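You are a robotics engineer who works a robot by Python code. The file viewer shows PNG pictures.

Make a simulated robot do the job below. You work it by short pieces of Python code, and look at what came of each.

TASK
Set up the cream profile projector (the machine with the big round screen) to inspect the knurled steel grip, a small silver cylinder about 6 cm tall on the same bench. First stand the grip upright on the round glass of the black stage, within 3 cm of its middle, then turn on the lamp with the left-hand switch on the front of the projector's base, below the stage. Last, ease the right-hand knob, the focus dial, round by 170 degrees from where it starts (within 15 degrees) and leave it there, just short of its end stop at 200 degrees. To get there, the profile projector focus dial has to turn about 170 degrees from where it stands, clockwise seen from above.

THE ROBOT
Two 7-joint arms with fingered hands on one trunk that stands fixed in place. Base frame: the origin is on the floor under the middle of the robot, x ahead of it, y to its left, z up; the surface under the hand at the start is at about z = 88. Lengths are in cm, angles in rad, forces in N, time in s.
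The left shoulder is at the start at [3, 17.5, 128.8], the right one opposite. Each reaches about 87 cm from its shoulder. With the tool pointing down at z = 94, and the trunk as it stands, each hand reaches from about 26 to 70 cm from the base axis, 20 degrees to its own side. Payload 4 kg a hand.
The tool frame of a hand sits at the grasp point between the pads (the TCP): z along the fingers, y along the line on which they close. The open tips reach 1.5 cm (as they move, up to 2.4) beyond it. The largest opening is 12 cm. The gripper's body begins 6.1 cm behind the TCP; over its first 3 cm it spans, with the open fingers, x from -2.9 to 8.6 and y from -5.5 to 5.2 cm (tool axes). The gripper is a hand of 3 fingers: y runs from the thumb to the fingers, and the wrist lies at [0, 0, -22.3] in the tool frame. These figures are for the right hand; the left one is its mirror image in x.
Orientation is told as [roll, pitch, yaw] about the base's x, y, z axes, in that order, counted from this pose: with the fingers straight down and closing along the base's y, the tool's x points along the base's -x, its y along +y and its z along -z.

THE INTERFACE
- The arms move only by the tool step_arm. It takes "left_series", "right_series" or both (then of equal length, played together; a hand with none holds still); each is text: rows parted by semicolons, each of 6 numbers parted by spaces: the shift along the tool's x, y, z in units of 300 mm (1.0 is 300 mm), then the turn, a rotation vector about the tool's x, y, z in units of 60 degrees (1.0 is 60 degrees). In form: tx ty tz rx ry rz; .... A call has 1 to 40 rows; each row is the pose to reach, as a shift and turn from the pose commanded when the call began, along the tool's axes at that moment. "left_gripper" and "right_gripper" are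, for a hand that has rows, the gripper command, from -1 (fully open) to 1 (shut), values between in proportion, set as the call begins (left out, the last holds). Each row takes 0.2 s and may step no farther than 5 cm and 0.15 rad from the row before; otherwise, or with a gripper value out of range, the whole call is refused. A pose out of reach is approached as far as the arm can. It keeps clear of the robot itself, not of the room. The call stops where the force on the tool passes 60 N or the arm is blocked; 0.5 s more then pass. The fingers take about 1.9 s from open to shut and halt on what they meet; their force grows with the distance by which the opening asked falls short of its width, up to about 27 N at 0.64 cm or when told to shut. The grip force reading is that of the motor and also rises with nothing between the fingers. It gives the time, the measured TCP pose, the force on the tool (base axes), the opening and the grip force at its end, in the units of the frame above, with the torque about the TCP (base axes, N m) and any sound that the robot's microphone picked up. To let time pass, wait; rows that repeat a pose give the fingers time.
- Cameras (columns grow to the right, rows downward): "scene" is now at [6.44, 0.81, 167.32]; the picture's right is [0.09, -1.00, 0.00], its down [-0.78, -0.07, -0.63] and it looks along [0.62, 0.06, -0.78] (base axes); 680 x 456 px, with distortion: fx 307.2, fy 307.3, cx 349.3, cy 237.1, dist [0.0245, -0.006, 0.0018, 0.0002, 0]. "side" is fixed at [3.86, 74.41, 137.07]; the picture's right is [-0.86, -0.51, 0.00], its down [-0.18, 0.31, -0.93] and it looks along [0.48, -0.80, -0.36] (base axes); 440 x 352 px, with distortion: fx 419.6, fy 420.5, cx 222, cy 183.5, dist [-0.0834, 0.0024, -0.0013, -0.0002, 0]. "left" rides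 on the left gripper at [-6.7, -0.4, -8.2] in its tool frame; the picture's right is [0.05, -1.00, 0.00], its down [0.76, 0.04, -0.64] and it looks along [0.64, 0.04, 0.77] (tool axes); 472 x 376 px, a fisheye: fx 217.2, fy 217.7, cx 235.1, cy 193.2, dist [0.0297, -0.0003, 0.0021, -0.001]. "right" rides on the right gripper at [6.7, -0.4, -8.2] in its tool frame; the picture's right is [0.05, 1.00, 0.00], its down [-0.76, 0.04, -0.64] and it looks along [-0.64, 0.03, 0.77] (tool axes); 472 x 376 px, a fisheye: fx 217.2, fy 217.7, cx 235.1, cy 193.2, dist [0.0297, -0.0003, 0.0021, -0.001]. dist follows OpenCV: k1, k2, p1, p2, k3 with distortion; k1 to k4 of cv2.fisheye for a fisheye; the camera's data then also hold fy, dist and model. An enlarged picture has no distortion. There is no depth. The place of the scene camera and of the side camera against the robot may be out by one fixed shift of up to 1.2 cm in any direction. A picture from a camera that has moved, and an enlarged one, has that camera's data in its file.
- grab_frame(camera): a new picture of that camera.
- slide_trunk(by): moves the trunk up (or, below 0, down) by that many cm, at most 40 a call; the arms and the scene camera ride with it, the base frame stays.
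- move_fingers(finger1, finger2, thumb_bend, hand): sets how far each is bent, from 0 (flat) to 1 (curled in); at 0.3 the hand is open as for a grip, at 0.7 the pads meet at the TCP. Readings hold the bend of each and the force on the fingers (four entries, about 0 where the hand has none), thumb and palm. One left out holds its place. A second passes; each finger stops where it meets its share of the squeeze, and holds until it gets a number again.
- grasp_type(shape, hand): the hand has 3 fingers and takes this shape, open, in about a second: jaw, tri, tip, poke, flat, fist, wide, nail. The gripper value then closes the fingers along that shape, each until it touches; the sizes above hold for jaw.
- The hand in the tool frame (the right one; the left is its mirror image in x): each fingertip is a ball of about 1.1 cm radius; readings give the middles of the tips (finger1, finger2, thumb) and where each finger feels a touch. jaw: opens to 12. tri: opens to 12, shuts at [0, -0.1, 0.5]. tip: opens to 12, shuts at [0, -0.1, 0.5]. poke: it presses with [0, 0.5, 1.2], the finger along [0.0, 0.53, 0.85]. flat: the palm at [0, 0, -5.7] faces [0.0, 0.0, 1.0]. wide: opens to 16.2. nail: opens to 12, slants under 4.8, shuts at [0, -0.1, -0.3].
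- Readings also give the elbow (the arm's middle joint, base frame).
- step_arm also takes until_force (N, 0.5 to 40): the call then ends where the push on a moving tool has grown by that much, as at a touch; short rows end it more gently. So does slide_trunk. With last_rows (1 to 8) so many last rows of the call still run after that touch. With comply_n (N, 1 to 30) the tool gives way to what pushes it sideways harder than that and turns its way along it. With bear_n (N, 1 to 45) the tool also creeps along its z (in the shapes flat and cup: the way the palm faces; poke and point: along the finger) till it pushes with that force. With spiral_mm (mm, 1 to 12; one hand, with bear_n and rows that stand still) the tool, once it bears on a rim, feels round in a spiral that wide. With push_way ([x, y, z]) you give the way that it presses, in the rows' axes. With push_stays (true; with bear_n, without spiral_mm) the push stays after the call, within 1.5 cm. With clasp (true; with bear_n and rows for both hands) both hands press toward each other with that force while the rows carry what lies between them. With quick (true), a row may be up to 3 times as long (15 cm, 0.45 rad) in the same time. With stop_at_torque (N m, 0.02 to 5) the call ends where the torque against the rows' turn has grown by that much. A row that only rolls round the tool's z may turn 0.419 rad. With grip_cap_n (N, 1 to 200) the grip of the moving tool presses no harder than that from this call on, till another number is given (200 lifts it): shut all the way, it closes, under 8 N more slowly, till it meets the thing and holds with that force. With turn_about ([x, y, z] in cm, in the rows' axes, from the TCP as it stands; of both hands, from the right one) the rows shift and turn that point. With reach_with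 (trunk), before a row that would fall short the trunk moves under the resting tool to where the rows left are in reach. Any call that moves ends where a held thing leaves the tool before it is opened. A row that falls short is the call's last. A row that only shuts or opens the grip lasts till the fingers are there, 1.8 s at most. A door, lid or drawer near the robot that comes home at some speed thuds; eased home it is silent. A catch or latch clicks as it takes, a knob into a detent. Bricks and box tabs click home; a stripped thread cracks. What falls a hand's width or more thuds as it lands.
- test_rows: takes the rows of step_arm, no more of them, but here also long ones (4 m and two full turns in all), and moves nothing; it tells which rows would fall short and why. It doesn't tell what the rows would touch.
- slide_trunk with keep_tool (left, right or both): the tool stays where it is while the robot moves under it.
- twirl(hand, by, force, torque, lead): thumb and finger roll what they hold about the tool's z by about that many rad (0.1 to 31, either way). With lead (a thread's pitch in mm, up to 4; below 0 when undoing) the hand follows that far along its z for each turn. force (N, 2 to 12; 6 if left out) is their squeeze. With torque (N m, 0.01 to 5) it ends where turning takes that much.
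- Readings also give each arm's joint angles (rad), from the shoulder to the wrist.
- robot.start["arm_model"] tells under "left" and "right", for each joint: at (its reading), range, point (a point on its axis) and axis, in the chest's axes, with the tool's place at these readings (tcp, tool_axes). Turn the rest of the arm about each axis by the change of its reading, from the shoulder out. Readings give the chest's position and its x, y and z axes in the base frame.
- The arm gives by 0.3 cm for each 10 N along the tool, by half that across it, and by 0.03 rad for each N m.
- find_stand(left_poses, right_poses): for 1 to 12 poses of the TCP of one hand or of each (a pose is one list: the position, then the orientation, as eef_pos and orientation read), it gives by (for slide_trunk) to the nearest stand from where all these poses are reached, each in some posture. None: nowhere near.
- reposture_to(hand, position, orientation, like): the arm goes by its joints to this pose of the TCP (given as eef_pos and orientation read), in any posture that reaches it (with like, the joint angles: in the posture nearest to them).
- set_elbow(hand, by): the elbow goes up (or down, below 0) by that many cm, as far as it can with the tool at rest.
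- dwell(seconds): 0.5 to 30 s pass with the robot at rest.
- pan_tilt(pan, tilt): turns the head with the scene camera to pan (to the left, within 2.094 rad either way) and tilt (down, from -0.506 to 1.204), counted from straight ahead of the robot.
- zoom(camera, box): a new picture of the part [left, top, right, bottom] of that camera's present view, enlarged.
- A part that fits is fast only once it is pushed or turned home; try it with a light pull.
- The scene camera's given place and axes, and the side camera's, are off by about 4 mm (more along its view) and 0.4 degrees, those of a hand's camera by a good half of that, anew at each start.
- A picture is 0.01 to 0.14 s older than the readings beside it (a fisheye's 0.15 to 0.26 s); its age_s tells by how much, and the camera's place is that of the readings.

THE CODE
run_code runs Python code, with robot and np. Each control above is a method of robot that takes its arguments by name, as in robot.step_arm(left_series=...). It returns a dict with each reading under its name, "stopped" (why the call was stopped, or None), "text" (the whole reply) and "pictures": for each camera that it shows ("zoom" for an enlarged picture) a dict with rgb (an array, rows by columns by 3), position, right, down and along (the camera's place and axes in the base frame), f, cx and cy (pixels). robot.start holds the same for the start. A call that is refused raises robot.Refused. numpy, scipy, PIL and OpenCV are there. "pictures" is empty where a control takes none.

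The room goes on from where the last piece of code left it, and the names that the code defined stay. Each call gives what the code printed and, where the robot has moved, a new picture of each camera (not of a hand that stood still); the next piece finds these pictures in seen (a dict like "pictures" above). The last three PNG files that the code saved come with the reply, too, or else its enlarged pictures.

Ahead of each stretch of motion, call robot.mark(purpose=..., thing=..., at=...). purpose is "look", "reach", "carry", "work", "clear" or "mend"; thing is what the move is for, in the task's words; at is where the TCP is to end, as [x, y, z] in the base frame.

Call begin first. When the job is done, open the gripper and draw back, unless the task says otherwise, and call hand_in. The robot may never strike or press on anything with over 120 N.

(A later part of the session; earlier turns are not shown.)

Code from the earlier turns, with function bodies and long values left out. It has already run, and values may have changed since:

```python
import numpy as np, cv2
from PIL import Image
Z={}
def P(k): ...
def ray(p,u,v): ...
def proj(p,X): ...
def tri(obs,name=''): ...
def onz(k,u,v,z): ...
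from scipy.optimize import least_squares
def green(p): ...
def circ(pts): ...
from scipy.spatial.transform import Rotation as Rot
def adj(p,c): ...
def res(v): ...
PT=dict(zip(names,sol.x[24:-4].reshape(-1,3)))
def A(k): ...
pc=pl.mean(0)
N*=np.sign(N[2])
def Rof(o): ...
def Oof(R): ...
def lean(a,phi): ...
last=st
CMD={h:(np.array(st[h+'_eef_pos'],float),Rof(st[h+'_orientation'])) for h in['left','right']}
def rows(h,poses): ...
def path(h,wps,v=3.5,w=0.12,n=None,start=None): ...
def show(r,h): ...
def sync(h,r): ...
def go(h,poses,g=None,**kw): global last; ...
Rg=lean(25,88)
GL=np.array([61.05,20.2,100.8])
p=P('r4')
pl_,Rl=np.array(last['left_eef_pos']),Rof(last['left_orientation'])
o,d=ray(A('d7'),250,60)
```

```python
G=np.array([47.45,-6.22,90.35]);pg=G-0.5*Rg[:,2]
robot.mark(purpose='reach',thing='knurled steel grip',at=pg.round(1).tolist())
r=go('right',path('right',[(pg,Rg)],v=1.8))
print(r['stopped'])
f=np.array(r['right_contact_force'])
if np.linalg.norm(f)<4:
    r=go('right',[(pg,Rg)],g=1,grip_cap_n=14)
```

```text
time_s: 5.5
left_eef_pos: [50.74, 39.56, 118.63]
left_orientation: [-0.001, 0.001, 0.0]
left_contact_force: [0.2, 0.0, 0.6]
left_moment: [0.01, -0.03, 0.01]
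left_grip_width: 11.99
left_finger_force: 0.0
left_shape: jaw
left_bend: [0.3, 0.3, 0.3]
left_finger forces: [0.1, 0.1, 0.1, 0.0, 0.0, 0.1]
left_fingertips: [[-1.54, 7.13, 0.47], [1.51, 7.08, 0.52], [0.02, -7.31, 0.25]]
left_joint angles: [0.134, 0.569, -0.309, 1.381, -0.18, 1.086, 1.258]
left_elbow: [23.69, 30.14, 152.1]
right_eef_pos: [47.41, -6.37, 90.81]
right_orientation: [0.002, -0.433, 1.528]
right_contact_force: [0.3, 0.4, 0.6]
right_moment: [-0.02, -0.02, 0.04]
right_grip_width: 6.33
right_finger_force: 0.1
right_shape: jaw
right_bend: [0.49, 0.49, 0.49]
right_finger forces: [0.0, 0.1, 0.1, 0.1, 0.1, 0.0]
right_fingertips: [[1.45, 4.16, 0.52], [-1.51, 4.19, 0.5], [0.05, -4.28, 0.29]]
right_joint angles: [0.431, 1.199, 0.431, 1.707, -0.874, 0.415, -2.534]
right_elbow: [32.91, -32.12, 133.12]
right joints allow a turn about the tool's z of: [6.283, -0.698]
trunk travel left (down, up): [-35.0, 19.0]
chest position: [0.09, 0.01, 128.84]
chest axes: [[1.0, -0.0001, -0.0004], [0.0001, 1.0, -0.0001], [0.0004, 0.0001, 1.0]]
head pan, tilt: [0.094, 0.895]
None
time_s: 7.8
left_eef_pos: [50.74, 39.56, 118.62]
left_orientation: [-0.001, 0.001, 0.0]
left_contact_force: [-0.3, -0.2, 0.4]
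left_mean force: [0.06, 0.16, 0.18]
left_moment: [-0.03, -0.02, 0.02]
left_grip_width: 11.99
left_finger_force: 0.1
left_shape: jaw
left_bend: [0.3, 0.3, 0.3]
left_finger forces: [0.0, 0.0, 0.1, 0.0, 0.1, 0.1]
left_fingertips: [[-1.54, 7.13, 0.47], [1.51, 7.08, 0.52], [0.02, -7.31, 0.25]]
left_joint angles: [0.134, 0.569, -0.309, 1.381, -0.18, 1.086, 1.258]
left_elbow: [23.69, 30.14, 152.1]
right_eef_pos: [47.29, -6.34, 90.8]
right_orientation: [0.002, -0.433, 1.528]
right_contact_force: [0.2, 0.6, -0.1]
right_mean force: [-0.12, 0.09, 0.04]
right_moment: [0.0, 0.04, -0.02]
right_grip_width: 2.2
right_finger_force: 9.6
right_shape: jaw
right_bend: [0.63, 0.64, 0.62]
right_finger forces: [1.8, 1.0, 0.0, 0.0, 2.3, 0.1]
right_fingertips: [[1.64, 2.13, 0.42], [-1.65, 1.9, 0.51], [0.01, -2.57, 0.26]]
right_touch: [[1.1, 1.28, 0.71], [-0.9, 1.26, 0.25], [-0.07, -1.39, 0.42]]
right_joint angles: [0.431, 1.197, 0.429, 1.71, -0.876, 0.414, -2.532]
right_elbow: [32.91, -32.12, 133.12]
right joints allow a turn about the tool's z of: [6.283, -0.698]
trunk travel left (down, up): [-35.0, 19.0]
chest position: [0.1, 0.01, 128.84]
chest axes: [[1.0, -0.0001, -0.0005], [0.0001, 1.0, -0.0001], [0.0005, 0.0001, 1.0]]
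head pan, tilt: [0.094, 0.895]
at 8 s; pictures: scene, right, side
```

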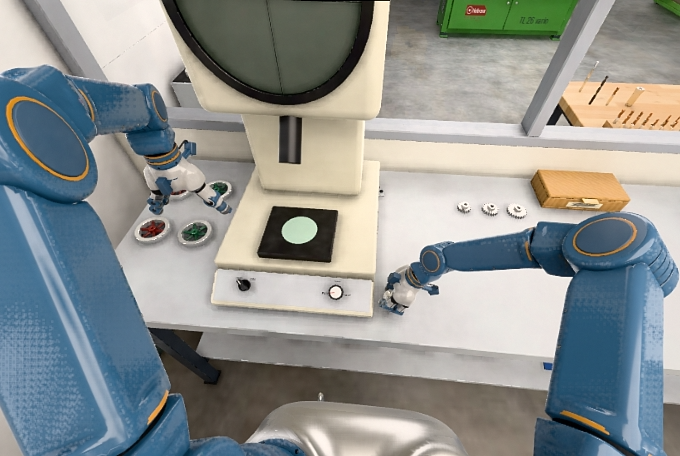

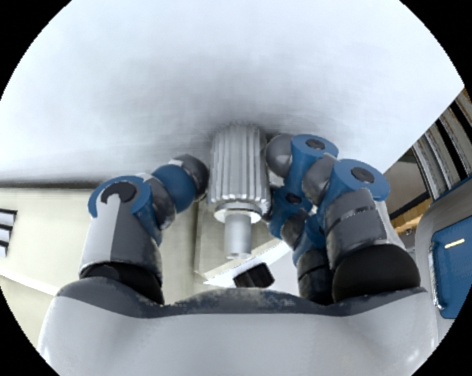

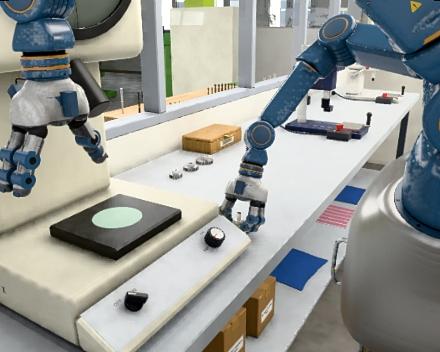

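```python
Z['h0']=robot.zoom(camera='right',box=[160,110,320,270])
ref0=dict(last)
Rp=lean(25,28)
offs=Rg.T@(np.array([47.45,-6.22,87.8])-np.array(last['right_eef_pos']));print(offs)
pp=GL-Rp@offs
robot.mark(purpose='carry',thing='knurled steel grip',at=pp.round(1).tolist())
pa=path('right',[(pg+[0,-0.2,7],Rg),([50,-2.5,105.3],lean(25,75)),([57,12,106.8],lean(25,42)),(pp+[0,0,1.4],Rp)],v=2.8,w=0.1)
pa=[(pg,Rg)]+pa
print(len(pa))
r=go('right',pa,g=1,grip_cap_n=22)
Z['h1']=robot.zoom(camera='right',box=[160,110,320,270])
Z['d8']=robot.zoom(camera='side',box=[60,140,180,240])
```

```text
[ 1.15410335 -0.15571459  2.77196653]
20
time_s: 12.9
left_eef_pos: [50.77, 39.57, 118.61]
left_orientation: [-0.001, 0.001, 0.0]
left_contact_force: [1.5, -0.2, -0.3]
left_moment: [0.0, 0.0, 0.01]
left_grip_width: 11.99
left_finger_force: 0.0
left_shape: jaw
left_bend: [0.3, 0.3, 0.3]
left_finger forces: [0.0, 0.1, 0.0, 0.0, 0.1, 0.1]
left_fingertips: [[-1.54, 7.13, 0.47], [1.51, 7.08, 0.52], [0.02, -7.31, 0.25]]
left_joint angles: [0.136, 0.569, -0.309, 1.382, -0.18, 1.084, 1.258]
left_elbow: [23.69, 30.14, 152.1]
right_eef_pos: [60.91, 20.33, 105.22]
right_orientation: [-0.001, -0.436, 0.492]
right_contact_force: [0.5, -0.4, -1.5]
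right_moment: [0.01, -0.02, -0.01]
right_grip_width: 2.1
right_finger_force: 21.6
right_shape: jaw
right_bend: [0.64, 0.72, 0.62]
right_finger forces: [14.0, 9.7, 0.0, 0.1, 18.7, 0.0]
right_fingertips: [[1.65, 2.01, 0.51], [-1.57, 1.65, 0.42], [0.0, -2.23, 0.14]]
right_touch: [[1.2, 1.33, 0.56], [-0.95, 1.13, 0.14], [-0.05, -1.29, 0.3]]
right_joint angles: [-0.552, 1.346, -0.009, 0.984, -0.536, 0.613, -1.168]
right_elbow: [31.58, -2.48, 138.5]
right joints allow a turn about the tool's z of: [4.887, -2.094]
trunk travel left (down, up): [-35.0, 19.0]
chest position: [0.11, 0.05, 128.85]
chest axes: [[1.0, 0.0, -0.0007], [0.0, 1.0, -0.0001], [0.0007, 0.0001, 1.0]]
head pan, tilt: [0.094, 0.895]
at 13 s; pictures: scene, right, side, 029_zoom.png, 031_zoom.png, 032_zoom.png
```

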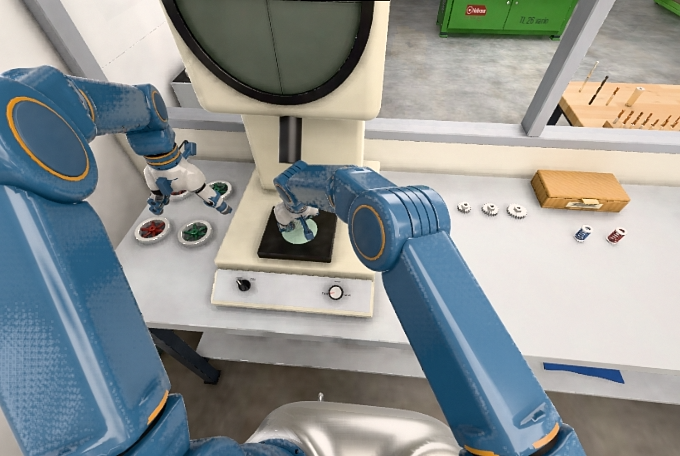

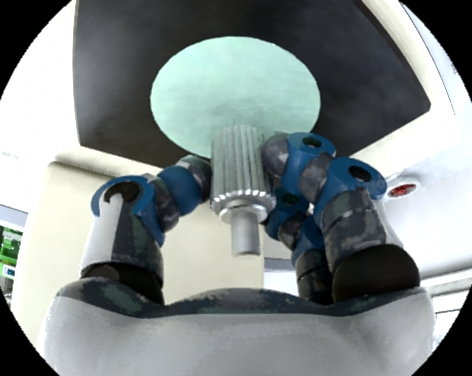

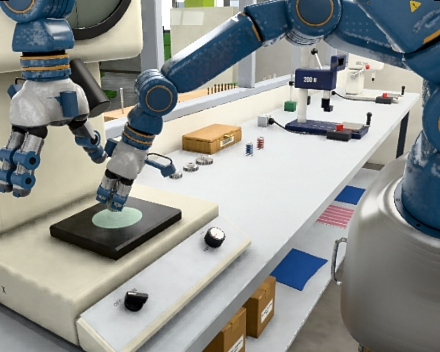

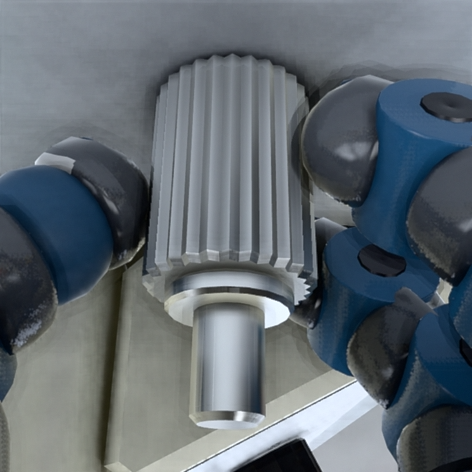

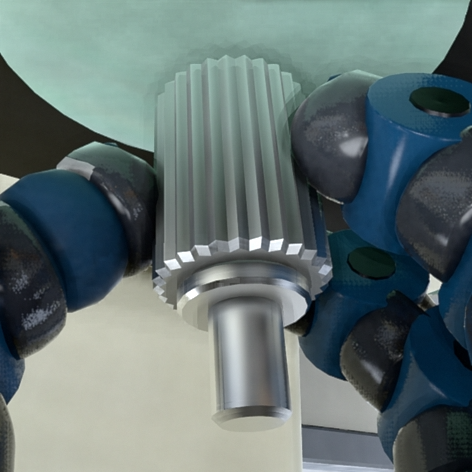

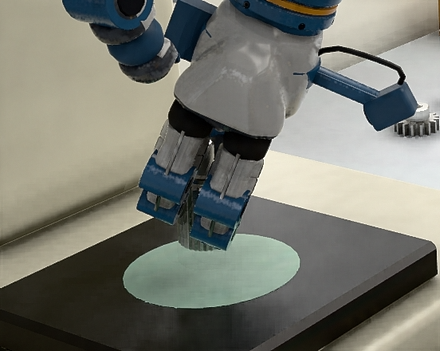

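```python
def circle_pts(c,ax,r,n=180):
    u=np.cross(ax,[1,0,0.]);u/=np.linalg.norm(u);v=np.cross(ax,u);t=np.linspace(0,2*np.pi,n,endpoint=False)
    return c+r*(np.outer(np.cos(t),u)+np.outer(np.sin(t),v))
def prj(p,X):
    X=X-p['position'];z=X@p['along'];return np.c_[p['cx']+p['f']*(X@p['right'])/z,p['cy']+p['f']*(X@p['down'])/z]
def feats(p,foot,ax,dim):
    R,Hk,rs,Ht=dim
    a=prj(p,circle_pts(foot+0.1*ax,ax,R));b=prj(p,circle_pts(foot+Hk*ax,ax,R));c=prj(p,circle_pts(foot+Ht*ax,ax,rs))
    return np.array([a[:,1].min(),a[:,0].min(),a[:,0].max(),b[:,1].min(),b[:,0].min(),b[:,0].max(),c[:,1].min(),c[:,0].min(),c[:,0].max()])
m0=np.array([54,158,307,252,142,320,411,189,266.]);m1=np.array([56,158,302,238,152,333,405,213,291.])
f0=least_squares(lambda v:np.r_[feats(P('h0'),np.array([v[0],v[1],v[2]]),np.array([0,0,1.]),v[3:])-m0,(v[1]+6.22)*100],[47.4,-6.2,87.8,1.45,3.9,.5,6.1],diff_step=1e-4)
print(f0.x.round(2),f0.fun.round(1))
def axv(v): a=np.array([v[0],v[1],1.]);return a/np.linalg.norm(a)
f1=least_squares(lambda v:feats(P('h1'),v[:3],axv(v[3:]),f0.x[3:])-m1,[61,20.2,102.2,0.01,0.01],x_scale=[1,1,1,.2,.2])
print(f1.x.round(3),f1.fun.round(1),np.degrees(np.arccos(axv(f1.x[3:])[2])))
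pr=seen['right'];gc=green(pr)
for z in[100.2,100.5,100.8]:
    pts=np.array([onz(pr,u,v,z) for u,v in gc if v<135 and not(205<u<315 and v>115)]);print(z,circ(pts))
```

```text
[47.28 -6.22 87.52  1.56  4.11  0.62  6.35] [-0.1 -0.8  1.3  0.1  0.1 -1.7  0.   0.5  0.5 -0. ]
[ 6.13340e+01  2.05850e+01  1.02115e+02 -1.26000e-01  8.00000e-03] [ 0.6 -2.8  2.7  1.   0.6 -0.4 -1.4 -1.3  1.3] 7.181541143775217
100.2 (array([61.14, 20.12]), np.float64(5.15), np.float64(0.075))
100.5 (array([60.88, 19.97]), np.float64(4.99), np.float64(0.073))
100.8 (array([60.63, 19.83]), np.float64(4.83), np.float64(0.071))
at 13 s; pictures: none, as the robot has not moved
```

```python
ax=axv(f1.x[3:]);foot=f1.x[:3]
pm,Rm=np.array(last['right_eef_pos']),Rof(last['right_orientation'])
offs=Rm.T@(foot-pm)
rv=np.cross(ax,[0,0,1.]);rv=rv/np.linalg.norm(rv)*np.arccos(ax[2])*0.9
Rq=Rot.from_rotvec(rv).as_matrix()@Rm
def tcp_for(f): return np.array(f)-Rq@offs
print(tcp_for([60.8,20.05,100.5]),tcp_for([60.8,20.05,100.5])-22.3*Rq[:,2])
robot.mark(purpose='carry',thing='knurled steel grip',at=tcp_for([60.8,20.05,100.5]).round(1).tolist())
pa=path('right',[(tcp_for([60.8,20.05,101.2]),Rq)],n=4)+[(tcp_for([60.8,20.05,z]),Rq) for z in np.arange(101.0,99.7,-0.2)]
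r=go('right',pa,until_force=3.5)
Z['h2']=robot.zoom(camera='right',box=[160,110,320,270])
Z['d9']=robot.zoom(camera='side',box=[60,60,220,240])
```

```text
[ 60.72748688  19.77373657 103.6308326 ] [ 54.73830393  15.20103724 124.61916527]
time_s: 16.0
left_eef_pos: [50.75, 39.56, 118.61]
left_orientation: [-0.001, 0.001, 0.0]
left_contact_force: [0.4, -0.1, -0.4]
left_moment: [0.01, 0.0, -0.01]
left_grip_width: 11.99
left_finger_force: 0.1
left_shape: jaw
left_bend: [0.3, 0.3, 0.3]
left_finger forces: [0.0, 0.1, 0.0, 0.0, 0.1, 0.1]
left_fingertips: [[-1.54, 7.13, 0.47], [1.51, 7.08, 0.52], [0.02, -7.31, 0.25]]
left_joint angles: [0.136, 0.569, -0.309, 1.382, -0.18, 1.084, 1.258]
left_elbow: [23.69, 30.14, 152.1]
right_eef_pos: [60.75, 19.79, 103.31]
right_orientation: [0.062, -0.341, 0.462]
right_contact_force: [0.7, -0.5, -0.3]
right_moment: [0.01, -0.04, 0.01]
right_grip_width: 2.1
right_finger_force: 21.8
right_shape: jaw
right_bend: [0.65, 0.72, 0.62]
right_finger forces: [16.0, 10.2, 0.0, 0.1, 19.8, 0.0]
right_fingertips: [[1.61, 1.98, 0.45], [-1.49, 1.6, 0.45], [0.0, -2.23, 0.14]]
right_touch: [[1.19, 1.36, 0.5], [-1.01, 1.09, 0.17], [0.02, -1.27, 0.33]]
right_joint angles: [-0.485, 1.422, 0.073, 0.848, -0.482, 0.742, -1.265]
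right_elbow: [32.38, -2.99, 135.89]
right joints allow a turn about the tool's z of: [4.887, -1.92]
trunk travel left (down, up): [-35.1, 18.9]
chest position: [0.09, 0.04, 128.85]
chest axes: [[1.0, 0.0, -0.0006], [0.0, 1.0, -0.0001], [0.0006, 0.0001, 1.0]]
head pan, tilt: [0.094, 0.895]
stopped in row 11 (right hand): the force on the tool changed by as much as was asked; the commanded pose now lies on the row's line, as far along as the tool got
at 16 s; pictures: scene, right, side, 035_zoom.png, 036_zoom.png
```

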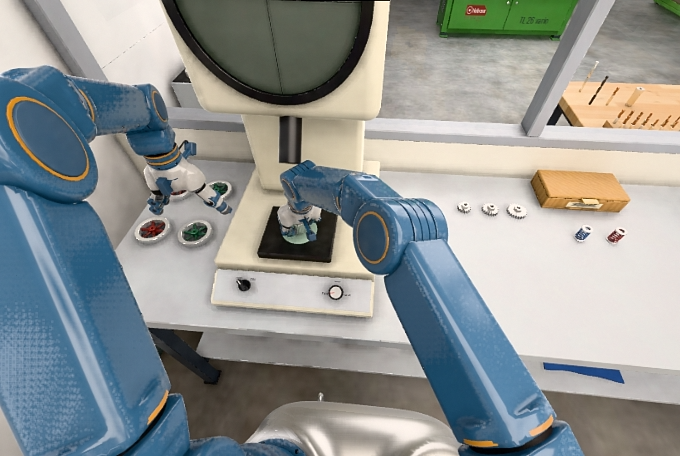

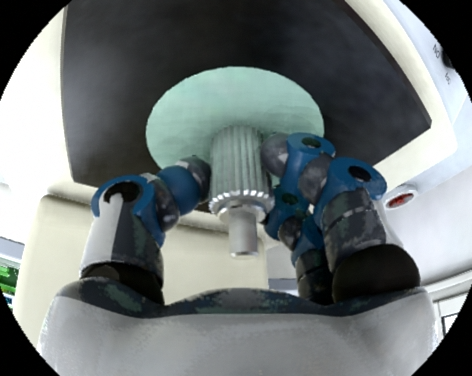

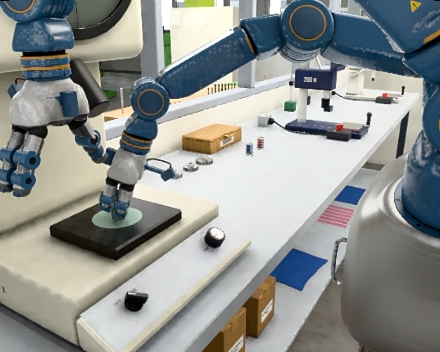

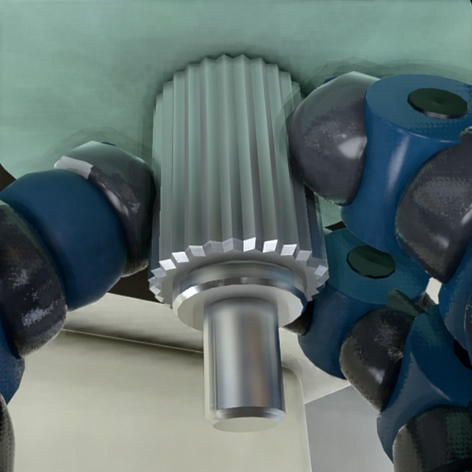

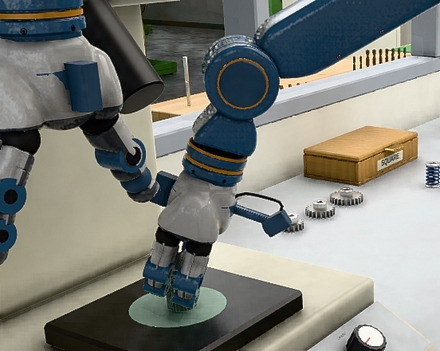

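```python
TILT=27.7
def Rpanel(psi): return lean(TILT,0)@Rot.from_euler('z',psi,degrees=True).as_matrix()
Nn=-Rpanel(0)[:,2];UP=-Rpanel(0)[:,0]
DT=np.array([44.7,8.05,95.8])
p0,Rn=CMD['right']
hov=DT+6.5*Nn
robot.mark(purpose='clear',thing='knurled steel grip',at=hov.round(1).tolist())
r=go('right',[(p0,Rn)],g=-0.15)
back=np.array([-np.cos(np.radians(33)),-np.sin(np.radians(33)),0])
pa=path('right',[(p0+3.5*back+[0,0,3.8],Rn),(p0+12*back+[0,0,5],lean(24,20)),(hov,Rpanel(-12))],v=2.8)
r=go('right',pa)
Z['s8']=robot.zoom(camera='scene',box=[240,190,360,270])
Z['d10']=robot.zoom(camera='side',box=[70,170,170,250])
```

```text
time_s: 17.5
left_eef_pos: [50.74, 39.56, 118.62]
left_orientation: [-0.001, 0.001, 0.0]
left_contact_force: [0.1, -0.6, 0.2]
left_mean force: [0.11, -0.12, -0.09]
left_moment: [0.02, -0.01, 0.01]
left_grip_width: 11.99
left_finger_force: 0.1
left_shape: jaw
left_bend: [0.3, 0.3, 0.3]
left_finger forces: [0.1, 0.0, 0.0, 0.0, 0.0, 0.0]
left_fingertips: [[-1.54, 7.13, 0.47], [1.51, 7.08, 0.52], [0.02, -7.31, 0.25]]
left_joint angles: [0.136, 0.569, -0.309, 1.382, -0.18, 1.084, 1.258]
left_elbow: [23.69, 30.14, 152.1]
right_eef_pos: [60.73, 19.8, 103.35]
right_orientation: [0.062, -0.341, 0.462]
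right_contact_force: [0.5, 0.8, 0.1]
right_mean force: [0.09, -0.06, 0.04]
right_moment: [0.0, 0.0, -0.01]
right_grip_width: 6.76
right_finger_force: 0.2
right_shape: jaw
right_bend: [0.48, 0.48, 0.47]
right_finger forces: [0.1, 0.0, 0.1, 0.0, 0.0, 0.1]
right_fingertips: [[1.43, 4.41, 0.47], [-1.52, 4.43, 0.39], [0.0, -4.59, 0.27]]
right_joint angles: [-0.485, 1.422, 0.073, 0.848, -0.482, 0.742, -1.267]
right_elbow: [32.38, -2.99, 135.89]
right joints allow a turn about the tool's z of: [4.887, -1.92]
trunk travel left (down, up): [-35.1, 18.9]
chest position: [0.08, 0.04, 128.85]
chest axes: [[1.0, 0.0, -0.0005], [0.0, 1.0, -0.0001], [0.0005, 0.0001, 1.0]]
head pan, tilt: [0.094, 0.895]
time_s: 20.2
left_eef_pos: [50.72, 39.58, 118.63]
left_orientation: [-0.001, 0.001, 0.0]
left_contact_force: [0.7, -0.5, -0.5]
left_moment: [-0.02, 0.0, 0.02]
left_grip_width: 11.99
left_finger_force: 0.1
left_shape: jaw
left_bend: [0.3, 0.3, 0.3]
left_finger forces: [0.0, 0.0, 0.0, 0.0, 0.0, 0.0]
left_fingertips: [[-1.54, 7.13, 0.47], [1.51, 7.08, 0.52], [0.02, -7.31, 0.25]]
left_joint angles: [0.134, 0.569, -0.309, 1.382, -0.18, 1.086, 1.258]
left_elbow: [23.69, 30.14, 152.1]
right_eef_pos: [41.71, 7.92, 101.61]
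right_orientation: [-0.104, -0.474, 0.241]
right_contact_force: [-0.6, 0.9, -0.5]
right_moment: [-0.01, 0.0, 0.01]
right_grip_width: 6.82
right_finger_force: 0.2
right_shape: jaw
right_bend: [0.47, 0.47, 0.47]
right_finger forces: [0.1, 0.1, 0.0, 0.1, 0.1, 0.0]
right_fingertips: [[1.43, 4.41, 0.47], [-1.56, 4.56, 0.41], [0.0, -4.59, 0.27]]
right_joint angles: [-1.243, 1.201, -0.672, 2.077, -0.476, -0.077, -0.429]
right_elbow: [15.81, 7.02, 147.84]
right joints allow a turn about the tool's z of: [5.585, -1.92]
trunk travel left (down, up): [-35.1, 18.9]
chest position: [0.06, 0.06, 128.85]
chest axes: [[1.0, 0.0001, -0.0003], [-0.0001, 1.0, -0.0002], [0.0003, 0.0002, 1.0]]
head pan, tilt: [0.094, 0.895]
at 20 s; pictures: scene, right, side, 040_zoom.png, 041_zoom.png
```

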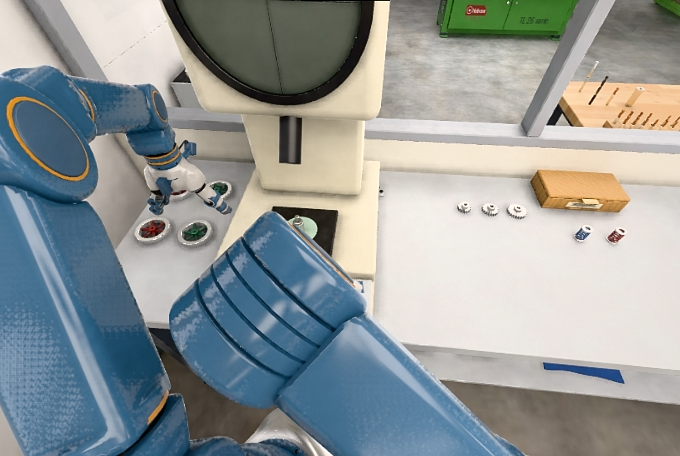

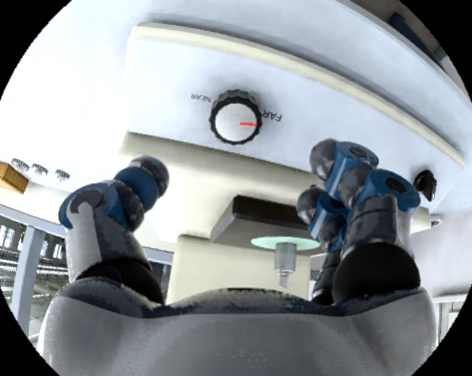

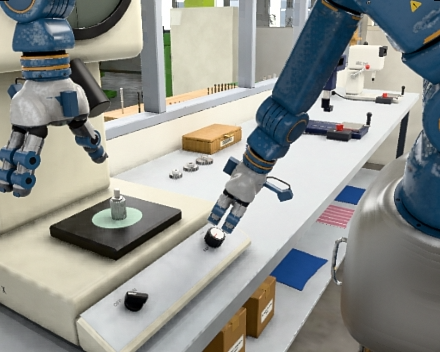

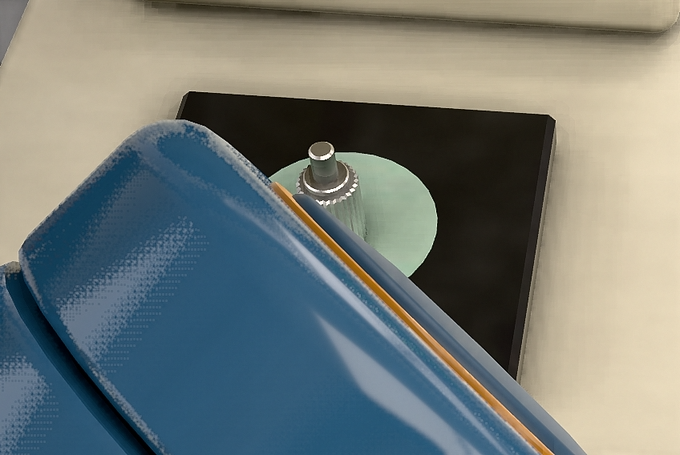

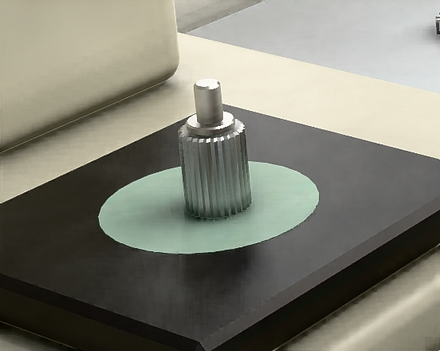

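```python
print(tri([(A('s8'),321,150),(A('d10'),207,84)],'grip top now'))
def onpl(p,u,v,h):
    o,d=ray(p,u,v);return o+d*((pc+h*N-o)@N)/(d@N)
def loc(X,c): X=X-c;return np.array([-X[1],X@UP,X@Nn]).round(2)  # right, up-slope, normal
SB=np.array([45.99,33.15,93.6])
for n,u,v,h in [('a',273,197,2.6),('b',295,182,2.6),('c',331,268,2.75),('d',350,255,2.75),('mo',282,193,2.76),('mi',303,220,2.76),('discL',286,232,.7),('discR',380,229,.7),('discT',333,184,.7),('discB',331,275,.7)]:
    print(n,loc(onpl(A('s3'),u,v,h),SB))
for n,u,v,h in [('a',169,304,2.75),('b',187,289,2.75),('c',227,344,2.75),('d',244,330,2.75)]:
    print('l',n,loc(onpl(A('l1'),u,v,h),SB))
Z['r5']=robot.zoom(camera='right',box=[180,65,300,165])
Z['d11']=robot.zoom(camera='side',box=[110,278,165,322])
im=P('l1')['rgb'].astype(float);Image.fromarray(np.clip((im/255)**0.45*255,0,255).astype(np.uint8)[200:370,120:290]).resize((680,680),Image.BICUBIC).save('a.png')
im=P('d11')['rgb'].astype(float);Image.fromarray(np.clip((im/255)**0.45*255,0,255).astype(np.uint8)).save('b.png')
Image.fromarray(P('r5')['rgb']).save('c.png')
```

```text
grip top now [ 60.52  20.03 106.84] [0.0, 0.0]
[ 60.5180653   20.03291801 106.83922116]
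a [-1.45  0.9   2.71]
b [-0.75  1.48  2.71]
c [ 1.02 -1.36  2.86]
d [ 1.62 -0.87  2.85]
mo [-1.09  1.06  2.87]
mi [-0.21  0.19  2.87]
discL [-1.58 -0.25  0.82]
discR [1.79 0.12 0.8 ]
discT [-0.14  1.57  0.81]
discB [ 0.26 -1.62  0.81]
l a [-1.49  1.    2.86]
l b [-0.94  1.69  2.86]
l c [ 0.93 -1.33  2.86]
l d [ 1.43 -0.6   2.85]
at 20 s; pictures: a.png, b.png, c.png
```

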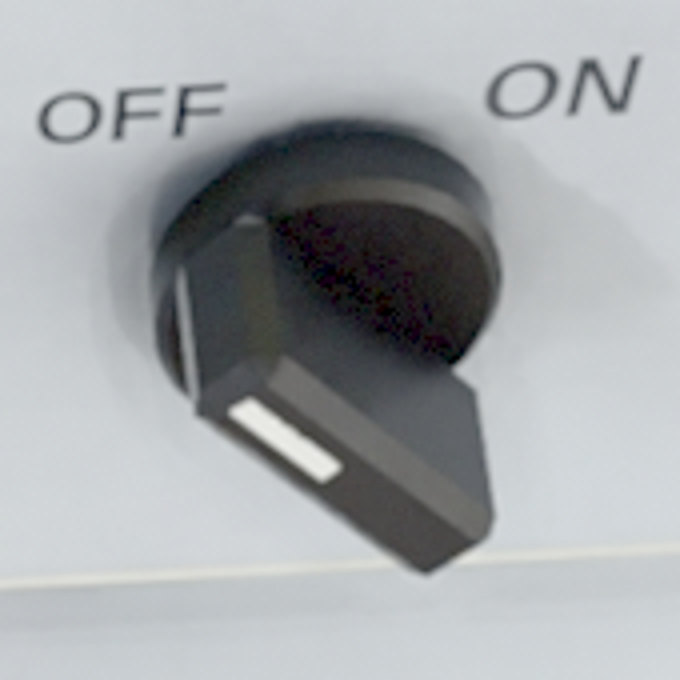

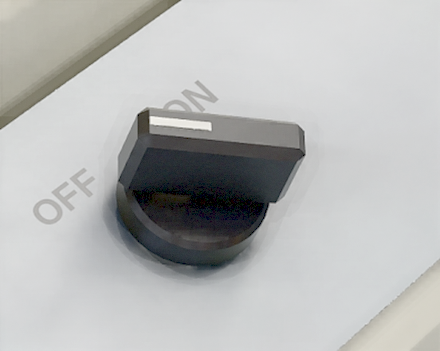

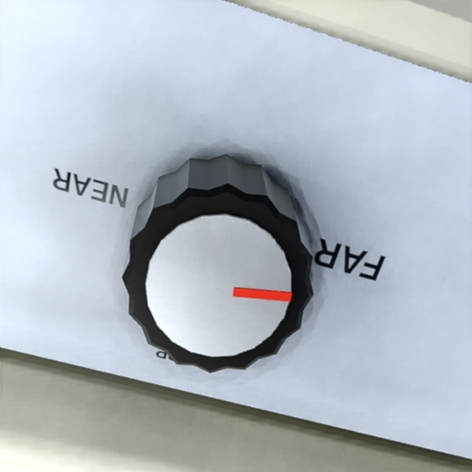

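```python
sync('left',last)
SB=np.array([45.95,33.15,93.45])
ps=SB+2.45*Nn;hs=ps+4.5*Nn
print(robot.test_rows(left_series=rows('left',[(hs,Rpanel(-45)),(ps,Rpanel(-45)),(ps,Rpanel(0)),(ps,Rpanel(50))]))['text'])
robot.mark(purpose='reach',thing='lamp switch',at=ps.round(1).tolist())
r=go('left',path('left',[(hs+6*Nn+[1.5,1,0],lean(20,0)@Rot.from_euler('z',-33,degrees=True).as_matrix()),(hs,Rpanel(-45))],v=3),g=0.27)
Z['l3']=robot.zoom(camera='left',box=[175,70,295,190])
```

```text
every row is in reach
left fingertips at the last pose, as now bent (base frame): [[50.7, 36.6, 98.2], [49.0, 38.9, 97.3], [40.1, 28.6, 92.8]]
time_s: 22.6
left_eef_pos: [42.86, 33.22, 99.57]
left_orientation: [-0.354, -0.336, 0.845]
left_contact_force: [0.1, 1.2, 0.2]
left_moment: [-0.01, -0.01, 0.0]
left_grip_width: 4.2
left_finger_force: 0.1
left_shape: jaw
left_bend: [0.55, 0.55, 0.56]
left_finger forces: [0.0, 0.0, 0.0, 0.0, 0.0, 0.0]
left_fingertips: [[-1.49, 3.32, 0.47], [1.52, 3.32, 0.55], [-0.04, -3.45, 0.33]]
left_joint angles: [0.538, 0.627, -0.014, 2.234, 0.037, -0.311, 1.684]
left_elbow: [22.19, 37.0, 148.23]
right_eef_pos: [41.7, 7.92, 101.58]
right_orientation: [-0.106, -0.47, 0.243]
right_contact_force: [0.3, -0.3, -0.9]
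right_moment: [-0.01, -0.03, -0.06]
right_grip_width: 6.82
right_finger_force: 0.0
right_shape: jaw
right_bend: [0.47, 0.47, 0.47]
right_finger forces: [0.0, 0.1, 0.0, 0.1, 0.0, 0.1]
right_fingertips: [[1.43, 4.41, 0.47], [-1.56, 4.56, 0.41], [0.0, -4.59, 0.27]]
right_joint angles: [-1.241, 1.201, -0.67, 2.077, -0.476, -0.077, -0.429]
right_elbow: [15.6, 6.93, 147.83]
left joints allow a turn about the tool's z of: [3.491, -3.491]
trunk travel left (down, up): [-35.1, 18.9]
chest position: [0.07, 0.05, 128.85]
chest axes: [[1.0, 0.0, -0.0004], [0.0, 1.0, -0.0002], [0.0004, 0.0002, 1.0]]
head pan, tilt: [0.094, 0.895]
at 23 s; pictures: scene, left, side, 047_zoom.png
```

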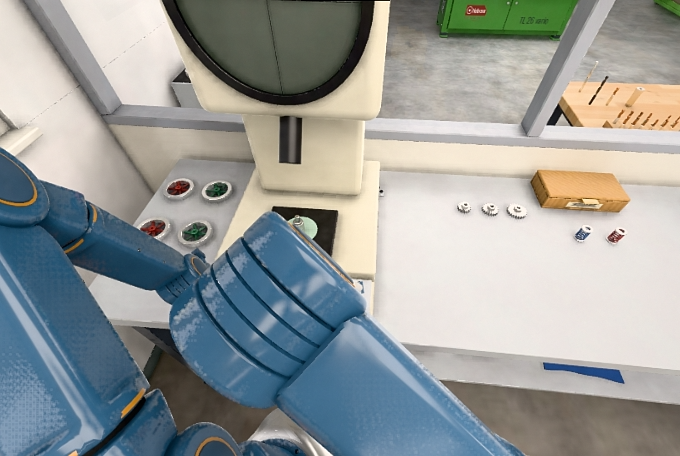

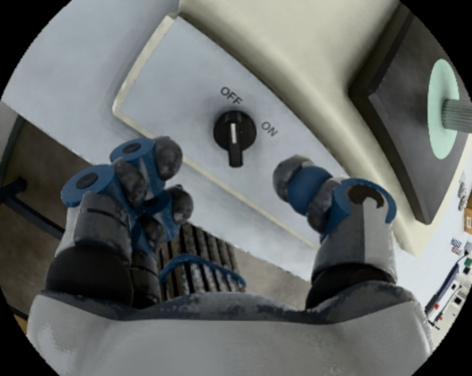

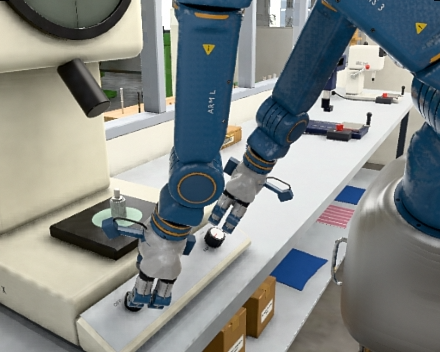

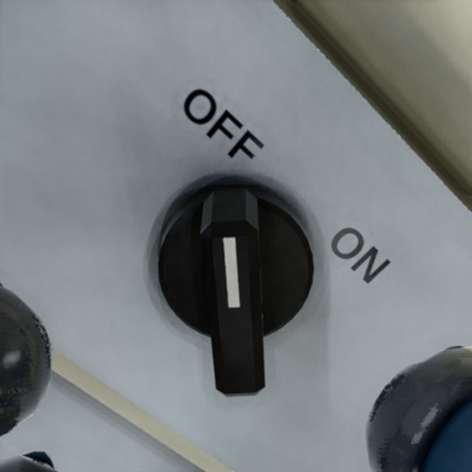

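```python
for nm,a,b in [('mo',(180,302),(229,238)),('mi',(202,318),(234,307))]:
    X=tri([('l1',*a),('l3',*b)],nm);print(loc(X,SB))
    X=tri([(A('l1'),*a),('l3',*b)],nm);print(loc(X,SB))
X=tri([('l1',153,228),('l3',222,124)],'OFF');print(loc(X,SB))
X=tri([('l1',261,222),('l3',360,255)],'ON');print(loc(X,SB))
def onh(p,u,v,c,h):
    o,d=ray(p,u,v);return o+d*((c+h*Nn-o)@Nn)/(d@Nn)
for h in [2.6,2.8,3.0]:
    a,b=onh(P('l3'),229,233,SB,h),onh(P('l3'),239,395,SB,h);print(h,loc(a,SB),loc(b,SB),loc((a+b)/2,SB))
# camera check by the fingertips
pl_,Rl=np.array(last['left_eef_pos']),Rof(last['left_orientation'])
im=np.ascontiguousarray(cv2.resize(seen['left']['rgb'],None,fx=3,fy=3,interpolation=cv2.INTER_CUBIC))
rng=np.random.default_rng(0);S=rng.normal(size=(1500,3));S/=np.linalg.norm(S,axis=1)[:,None]
def draw_tips(im,pic,r,h,sc=3):
    pp_,RR=np.array(r[h+'_eef_pos']),Rof(r[h+'_orientation'])
    for t in r[h+'_fingertips']:
        q=np.array([proj(pic,pp_+RR@np.array(t)+1.1*s) for s in S]);hull=cv2.convexHull(((q+.5)*sc).astype(np.int32));cv2.polylines(im,[hull],True,(255,0,0),1)
draw_tips(im,seen['left'],last,'left');Image.fromarray(im[250:750,300:1050]).save('a.png')
im=np.ascontiguousarray(cv2.resize(robot.grab_frame(camera='right')['pictures']['right']['rgb'],None,fx=3,fy=3,interpolation=cv2.INTER_CUBIC))
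pr=robot.grab_frame(camera='right')['pictures']['right'];draw_tips(im,pr,last,'right');Image.fromarray(im[250:750,300:1150]).save('b.png')
```

```text
mo [45.72 34.22 95.98] [0.09, 0.09]
[-1.07  0.97  2.35]
mo [45.6  34.35 96.56] [0.1, 0.1]
[-1.2   1.14  2.92]
mi [44.9  33.28 95.5 ] [0.07, 0.07]
[-0.13  0.02  2.31]
mi [44.82 33.45 96.13] [0.1, 0.1]
[-0.3   0.24  2.9 ]
OFF [47.67 35.06 93.9 ] [0.13, 0.13]
[-1.91  1.74 -0.4 ]
ON [47.67 31.13 93.87] [0.09, 0.09]
[ 2.02  1.72 -0.43]
2.6 [-1.28  1.12  2.6 ] [ 1.05 -1.21  2.6 ] [-0.12 -0.04  2.6 ]
2.8 [-1.33  1.18  2.8 ] [ 0.96 -1.11  2.8 ] [-0.19  0.03  2.8 ]
3.0 [-1.38  1.24  3.  ] [ 0.87 -1.01  3.  ] [-0.26  0.11  3.  ]
at 23 s; pictures: a.png, b.png
```

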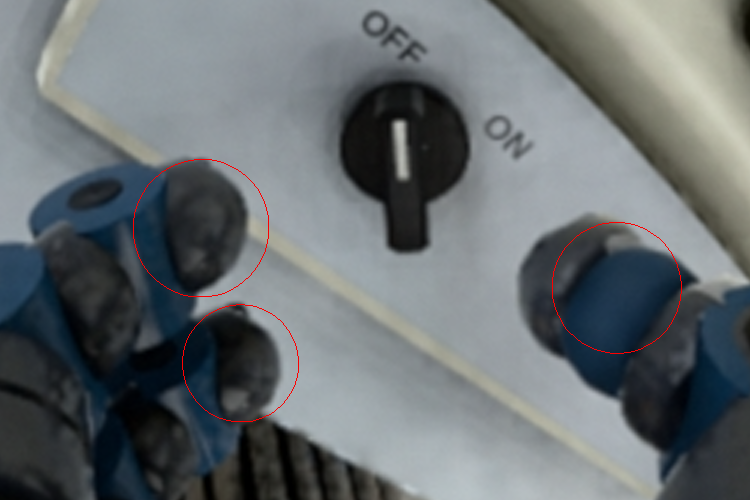

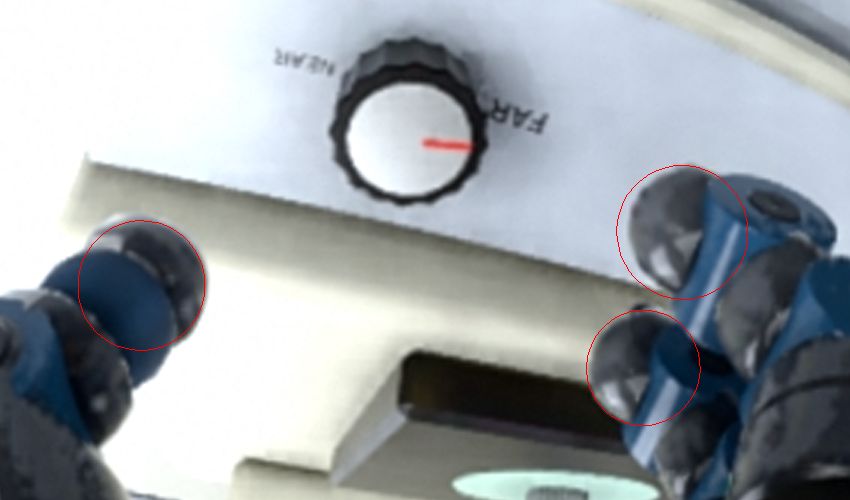

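```python
ps=SB+2.3*Nn+0.05*UP
robot.mark(purpose='reach',thing='lamp switch',at=ps.round(1).tolist())
r=go('left',path('left',[(ps,Rpanel(-45))],v=1.5))
r=go('left',[(ps,Rpanel(-45))],g=1,grip_cap_n=16)
Z['l4']=robot.zoom(camera='left',box=[160,110,320,270])
```

```text
time_s: 23.8
left_eef_pos: [45.01, 33.21, 95.41]
left_orientation: [-0.354, -0.336, 0.845]
left_contact_force: [-0.1, 0.3, 0.4]
left_moment: [0.02, 0.01, -0.01]
left_grip_width: 4.2
left_finger_force: 0.0
left_shape: jaw
left_bend: [0.55, 0.55, 0.56]
left_finger forces: [0.0, 0.1, 0.0, 0.0, 0.0, 0.1]
left_fingertips: [[-1.49, 3.32, 0.47], [1.52, 3.32, 0.55], [0.05, -3.38, 0.41]]
left_joint angles: [0.548, 0.773, -0.005, 2.114, 0.038, -0.335, 1.677]
left_elbow: [24.94, 37.36, 144.68]
right_eef_pos: [41.7, 7.92, 101.58]
right_orientation: [-0.106, -0.47, 0.243]
right_contact_force: [-0.3, -0.3, 0.9]
right_moment: [0.01, 0.02, -0.01]
right_grip_width: 6.82
right_finger_force: 0.1
right_shape: jaw
right_bend: [0.47, 0.47, 0.47]
right_finger forces: [0.0, 0.0, 0.1, 0.0, 0.1, 0.0]
right_fingertips: [[1.43, 4.41, 0.47], [-1.56, 4.56, 0.41], [0.0, -4.59, 0.27]]
right_joint angles: [-1.241, 1.203, -0.67, 2.077, -0.476, -0.077, -0.429]
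right_elbow: [15.6, 6.93, 147.83]
left joints allow a turn about the tool's z of: [3.142, -3.491]
trunk travel left (down, up): [-35.1, 18.9]
chest position: [0.07, 0.04, 128.85]
chest axes: [[1.0, 0.0, -0.0004], [0.0, 1.0, -0.0001], [0.0004, 0.0001, 1.0]]
head pan, tilt: [0.094, 0.895]
time_s: 25.7
left_eef_pos: [44.74, 33.2, 95.58]
left_orientation: [-0.357, -0.337, 0.848]
left_contact_force: [-1.5, -1.6, 2.7]
left_mean force: [-0.65, -0.32, 2.03]
left_moment: [-0.12, -0.06, -0.03]
left_grip_width: 0.5
left_finger_force: 15.8
left_shape: jaw
left_bend: [0.65, 0.66, 0.67]
left_finger forces: [5.1, 4.6, 0.0, 0.0, 13.0, 0.0]
left_fingertips: [[-1.65, 1.17, 0.8], [1.55, 1.38, 0.59], [-0.01, -1.73, 0.46]]
left_touch: [[-1.53, 0.41, 0.87], [1.18, 0.92, 1.57], [-0.15, -1.67, 1.62]]
left_joint angles: [0.55, 0.77, -0.002, 2.119, 0.037, -0.337, 1.679]
left_elbow: [25.25, 37.54, 144.31]
right_eef_pos: [41.77, 7.96, 101.59]
right_orientation: [-0.106, -0.47, 0.243]
right_contact_force: [1.2, 0.1, 0.1]
right_mean force: [-0.13, 0.01, 0.16]
right_moment: [0.03, 0.0, -0.02]
right_grip_width: 6.82
right_finger_force: 0.1
right_shape: jaw
right_bend: [0.47, 0.47, 0.47]
right_finger forces: [0.0, 0.0, 0.0, 0.0, 0.1, 0.1]
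right_fingertips: [[1.43, 4.41, 0.47], [-1.56, 4.56, 0.41], [0.0, -4.59, 0.27]]
right_joint angles: [-1.241, 1.203, -0.67, 2.077, -0.476, -0.077, -0.429]
right_elbow: [15.6, 6.93, 147.83]
left joints allow a turn about the tool's z of: [3.142, -3.491]
trunk travel left (down, up): [-35.1, 18.9]
chest position: [-0.05, -0.02, 128.92]
chest axes: [[1.0, 0.0, 0.0001], [0.0, 1.0, 0.0], [-0.0001, 0.0, 1.0]]
head pan, tilt: [0.094, 0.895]
at 26 s; pictures: scene, left, side, 053_zoom.png
```

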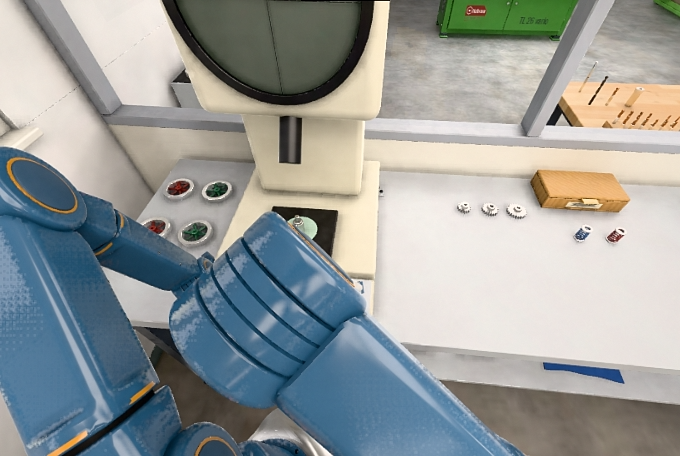

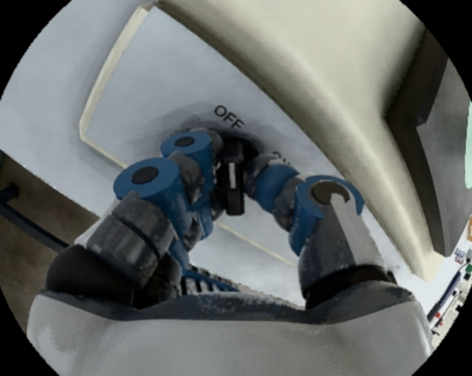

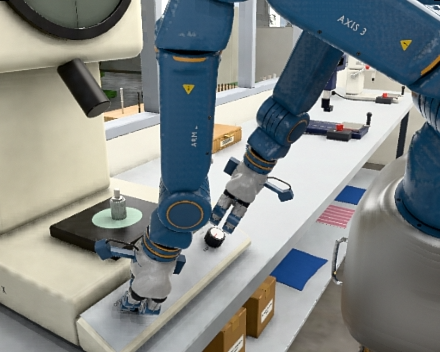

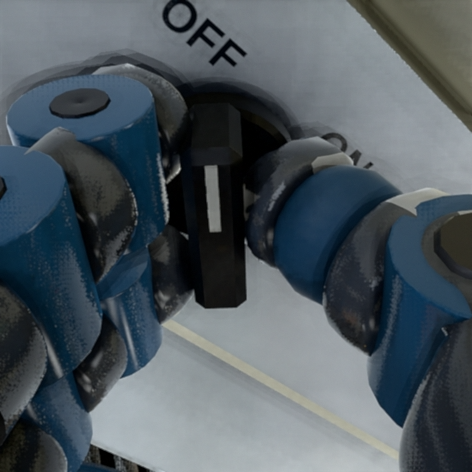

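```python
c=np.array([0,-0.15,0]);Aw=ps+Rpanel(-45)@c+0.12*Nn
def ease(n):
    t=(np.arange(n)+.5)/n;sp=np.minimum(1,np.minimum(t,1-t)/0.2+0.15);return np.cumsum(sp)/sp.sum()
pa=[(Aw-Rpanel(a)@c,Rpanel(a)) for a in -45+91*ease(15)]
robot.mark(purpose='work',thing='lamp switch',at=pa[-1][0].round(1).tolist())
r=go('left',pa,stop_at_torque=0.45)
Z['l5']=robot.zoom(camera='left',box=[160,110,320,270])
```

```text
time_s: 29.1
left_eef_pos: [45.08, 33.05, 95.58]
left_orientation: [0.356, -0.326, -0.861]
left_contact_force: [0.5, -3.5, -1.2]
left_moment: [-0.21, 0.13, 0.08]
left_grip_width: 0.57
left_finger_force: 15.7
left_shape: jaw
left_bend: [0.67, 0.72, 0.67]
left_finger forces: [7.4, 7.5, 0.1, 0.0, 19.6, 0.0]
left_fingertips: [[-1.52, 1.13, 0.68], [1.68, 1.15, 0.65], [0.01, -1.85, 0.43]]
left_touch: [[-1.51, 0.25, 0.7], [1.55, 0.59, 1.14], [0.18, -1.69, 1.59]]
left_joint angles: [0.187, 0.819, -0.422, 2.114, -0.548, -0.391, 0.866]
left_elbow: [28.94, 30.58, 145.55]
right_eef_pos: [41.82, 7.86, 101.49]
right_orientation: [-0.106, -0.47, 0.243]
right_contact_force: [0.6, -0.5, -0.3]
right_moment: [-0.03, -0.01, 0.0]
right_grip_width: 6.82
right_finger_force: 0.1
right_shape: jaw
right_bend: [0.47, 0.47, 0.47]
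right_finger forces: [0.1, 0.0, 0.0, 0.0, 0.1, 0.0]
right_fingertips: [[1.43, 4.41, 0.47], [-1.56, 4.56, 0.41], [0.0, -4.59, 0.27]]
right_joint angles: [-1.241, 1.199, -0.67, 2.077, -0.476, -0.075, -0.431]
right_elbow: [15.46, 7.24, 147.88]
left joints allow a turn about the tool's z of: [1.571, -5.061]
trunk travel left (down, up): [-35.1, 18.9]
chest position: [0.06, 0.02, 128.88]
chest axes: [[1.0, 0.0, -0.0005], [0.0, 1.0, 0.0002], [0.0005, -0.0002, 1.0]]
head pan, tilt: [0.094, 0.895]
heard: click
at 29 s; pictures: scene, left, side, 056_zoom.png
```

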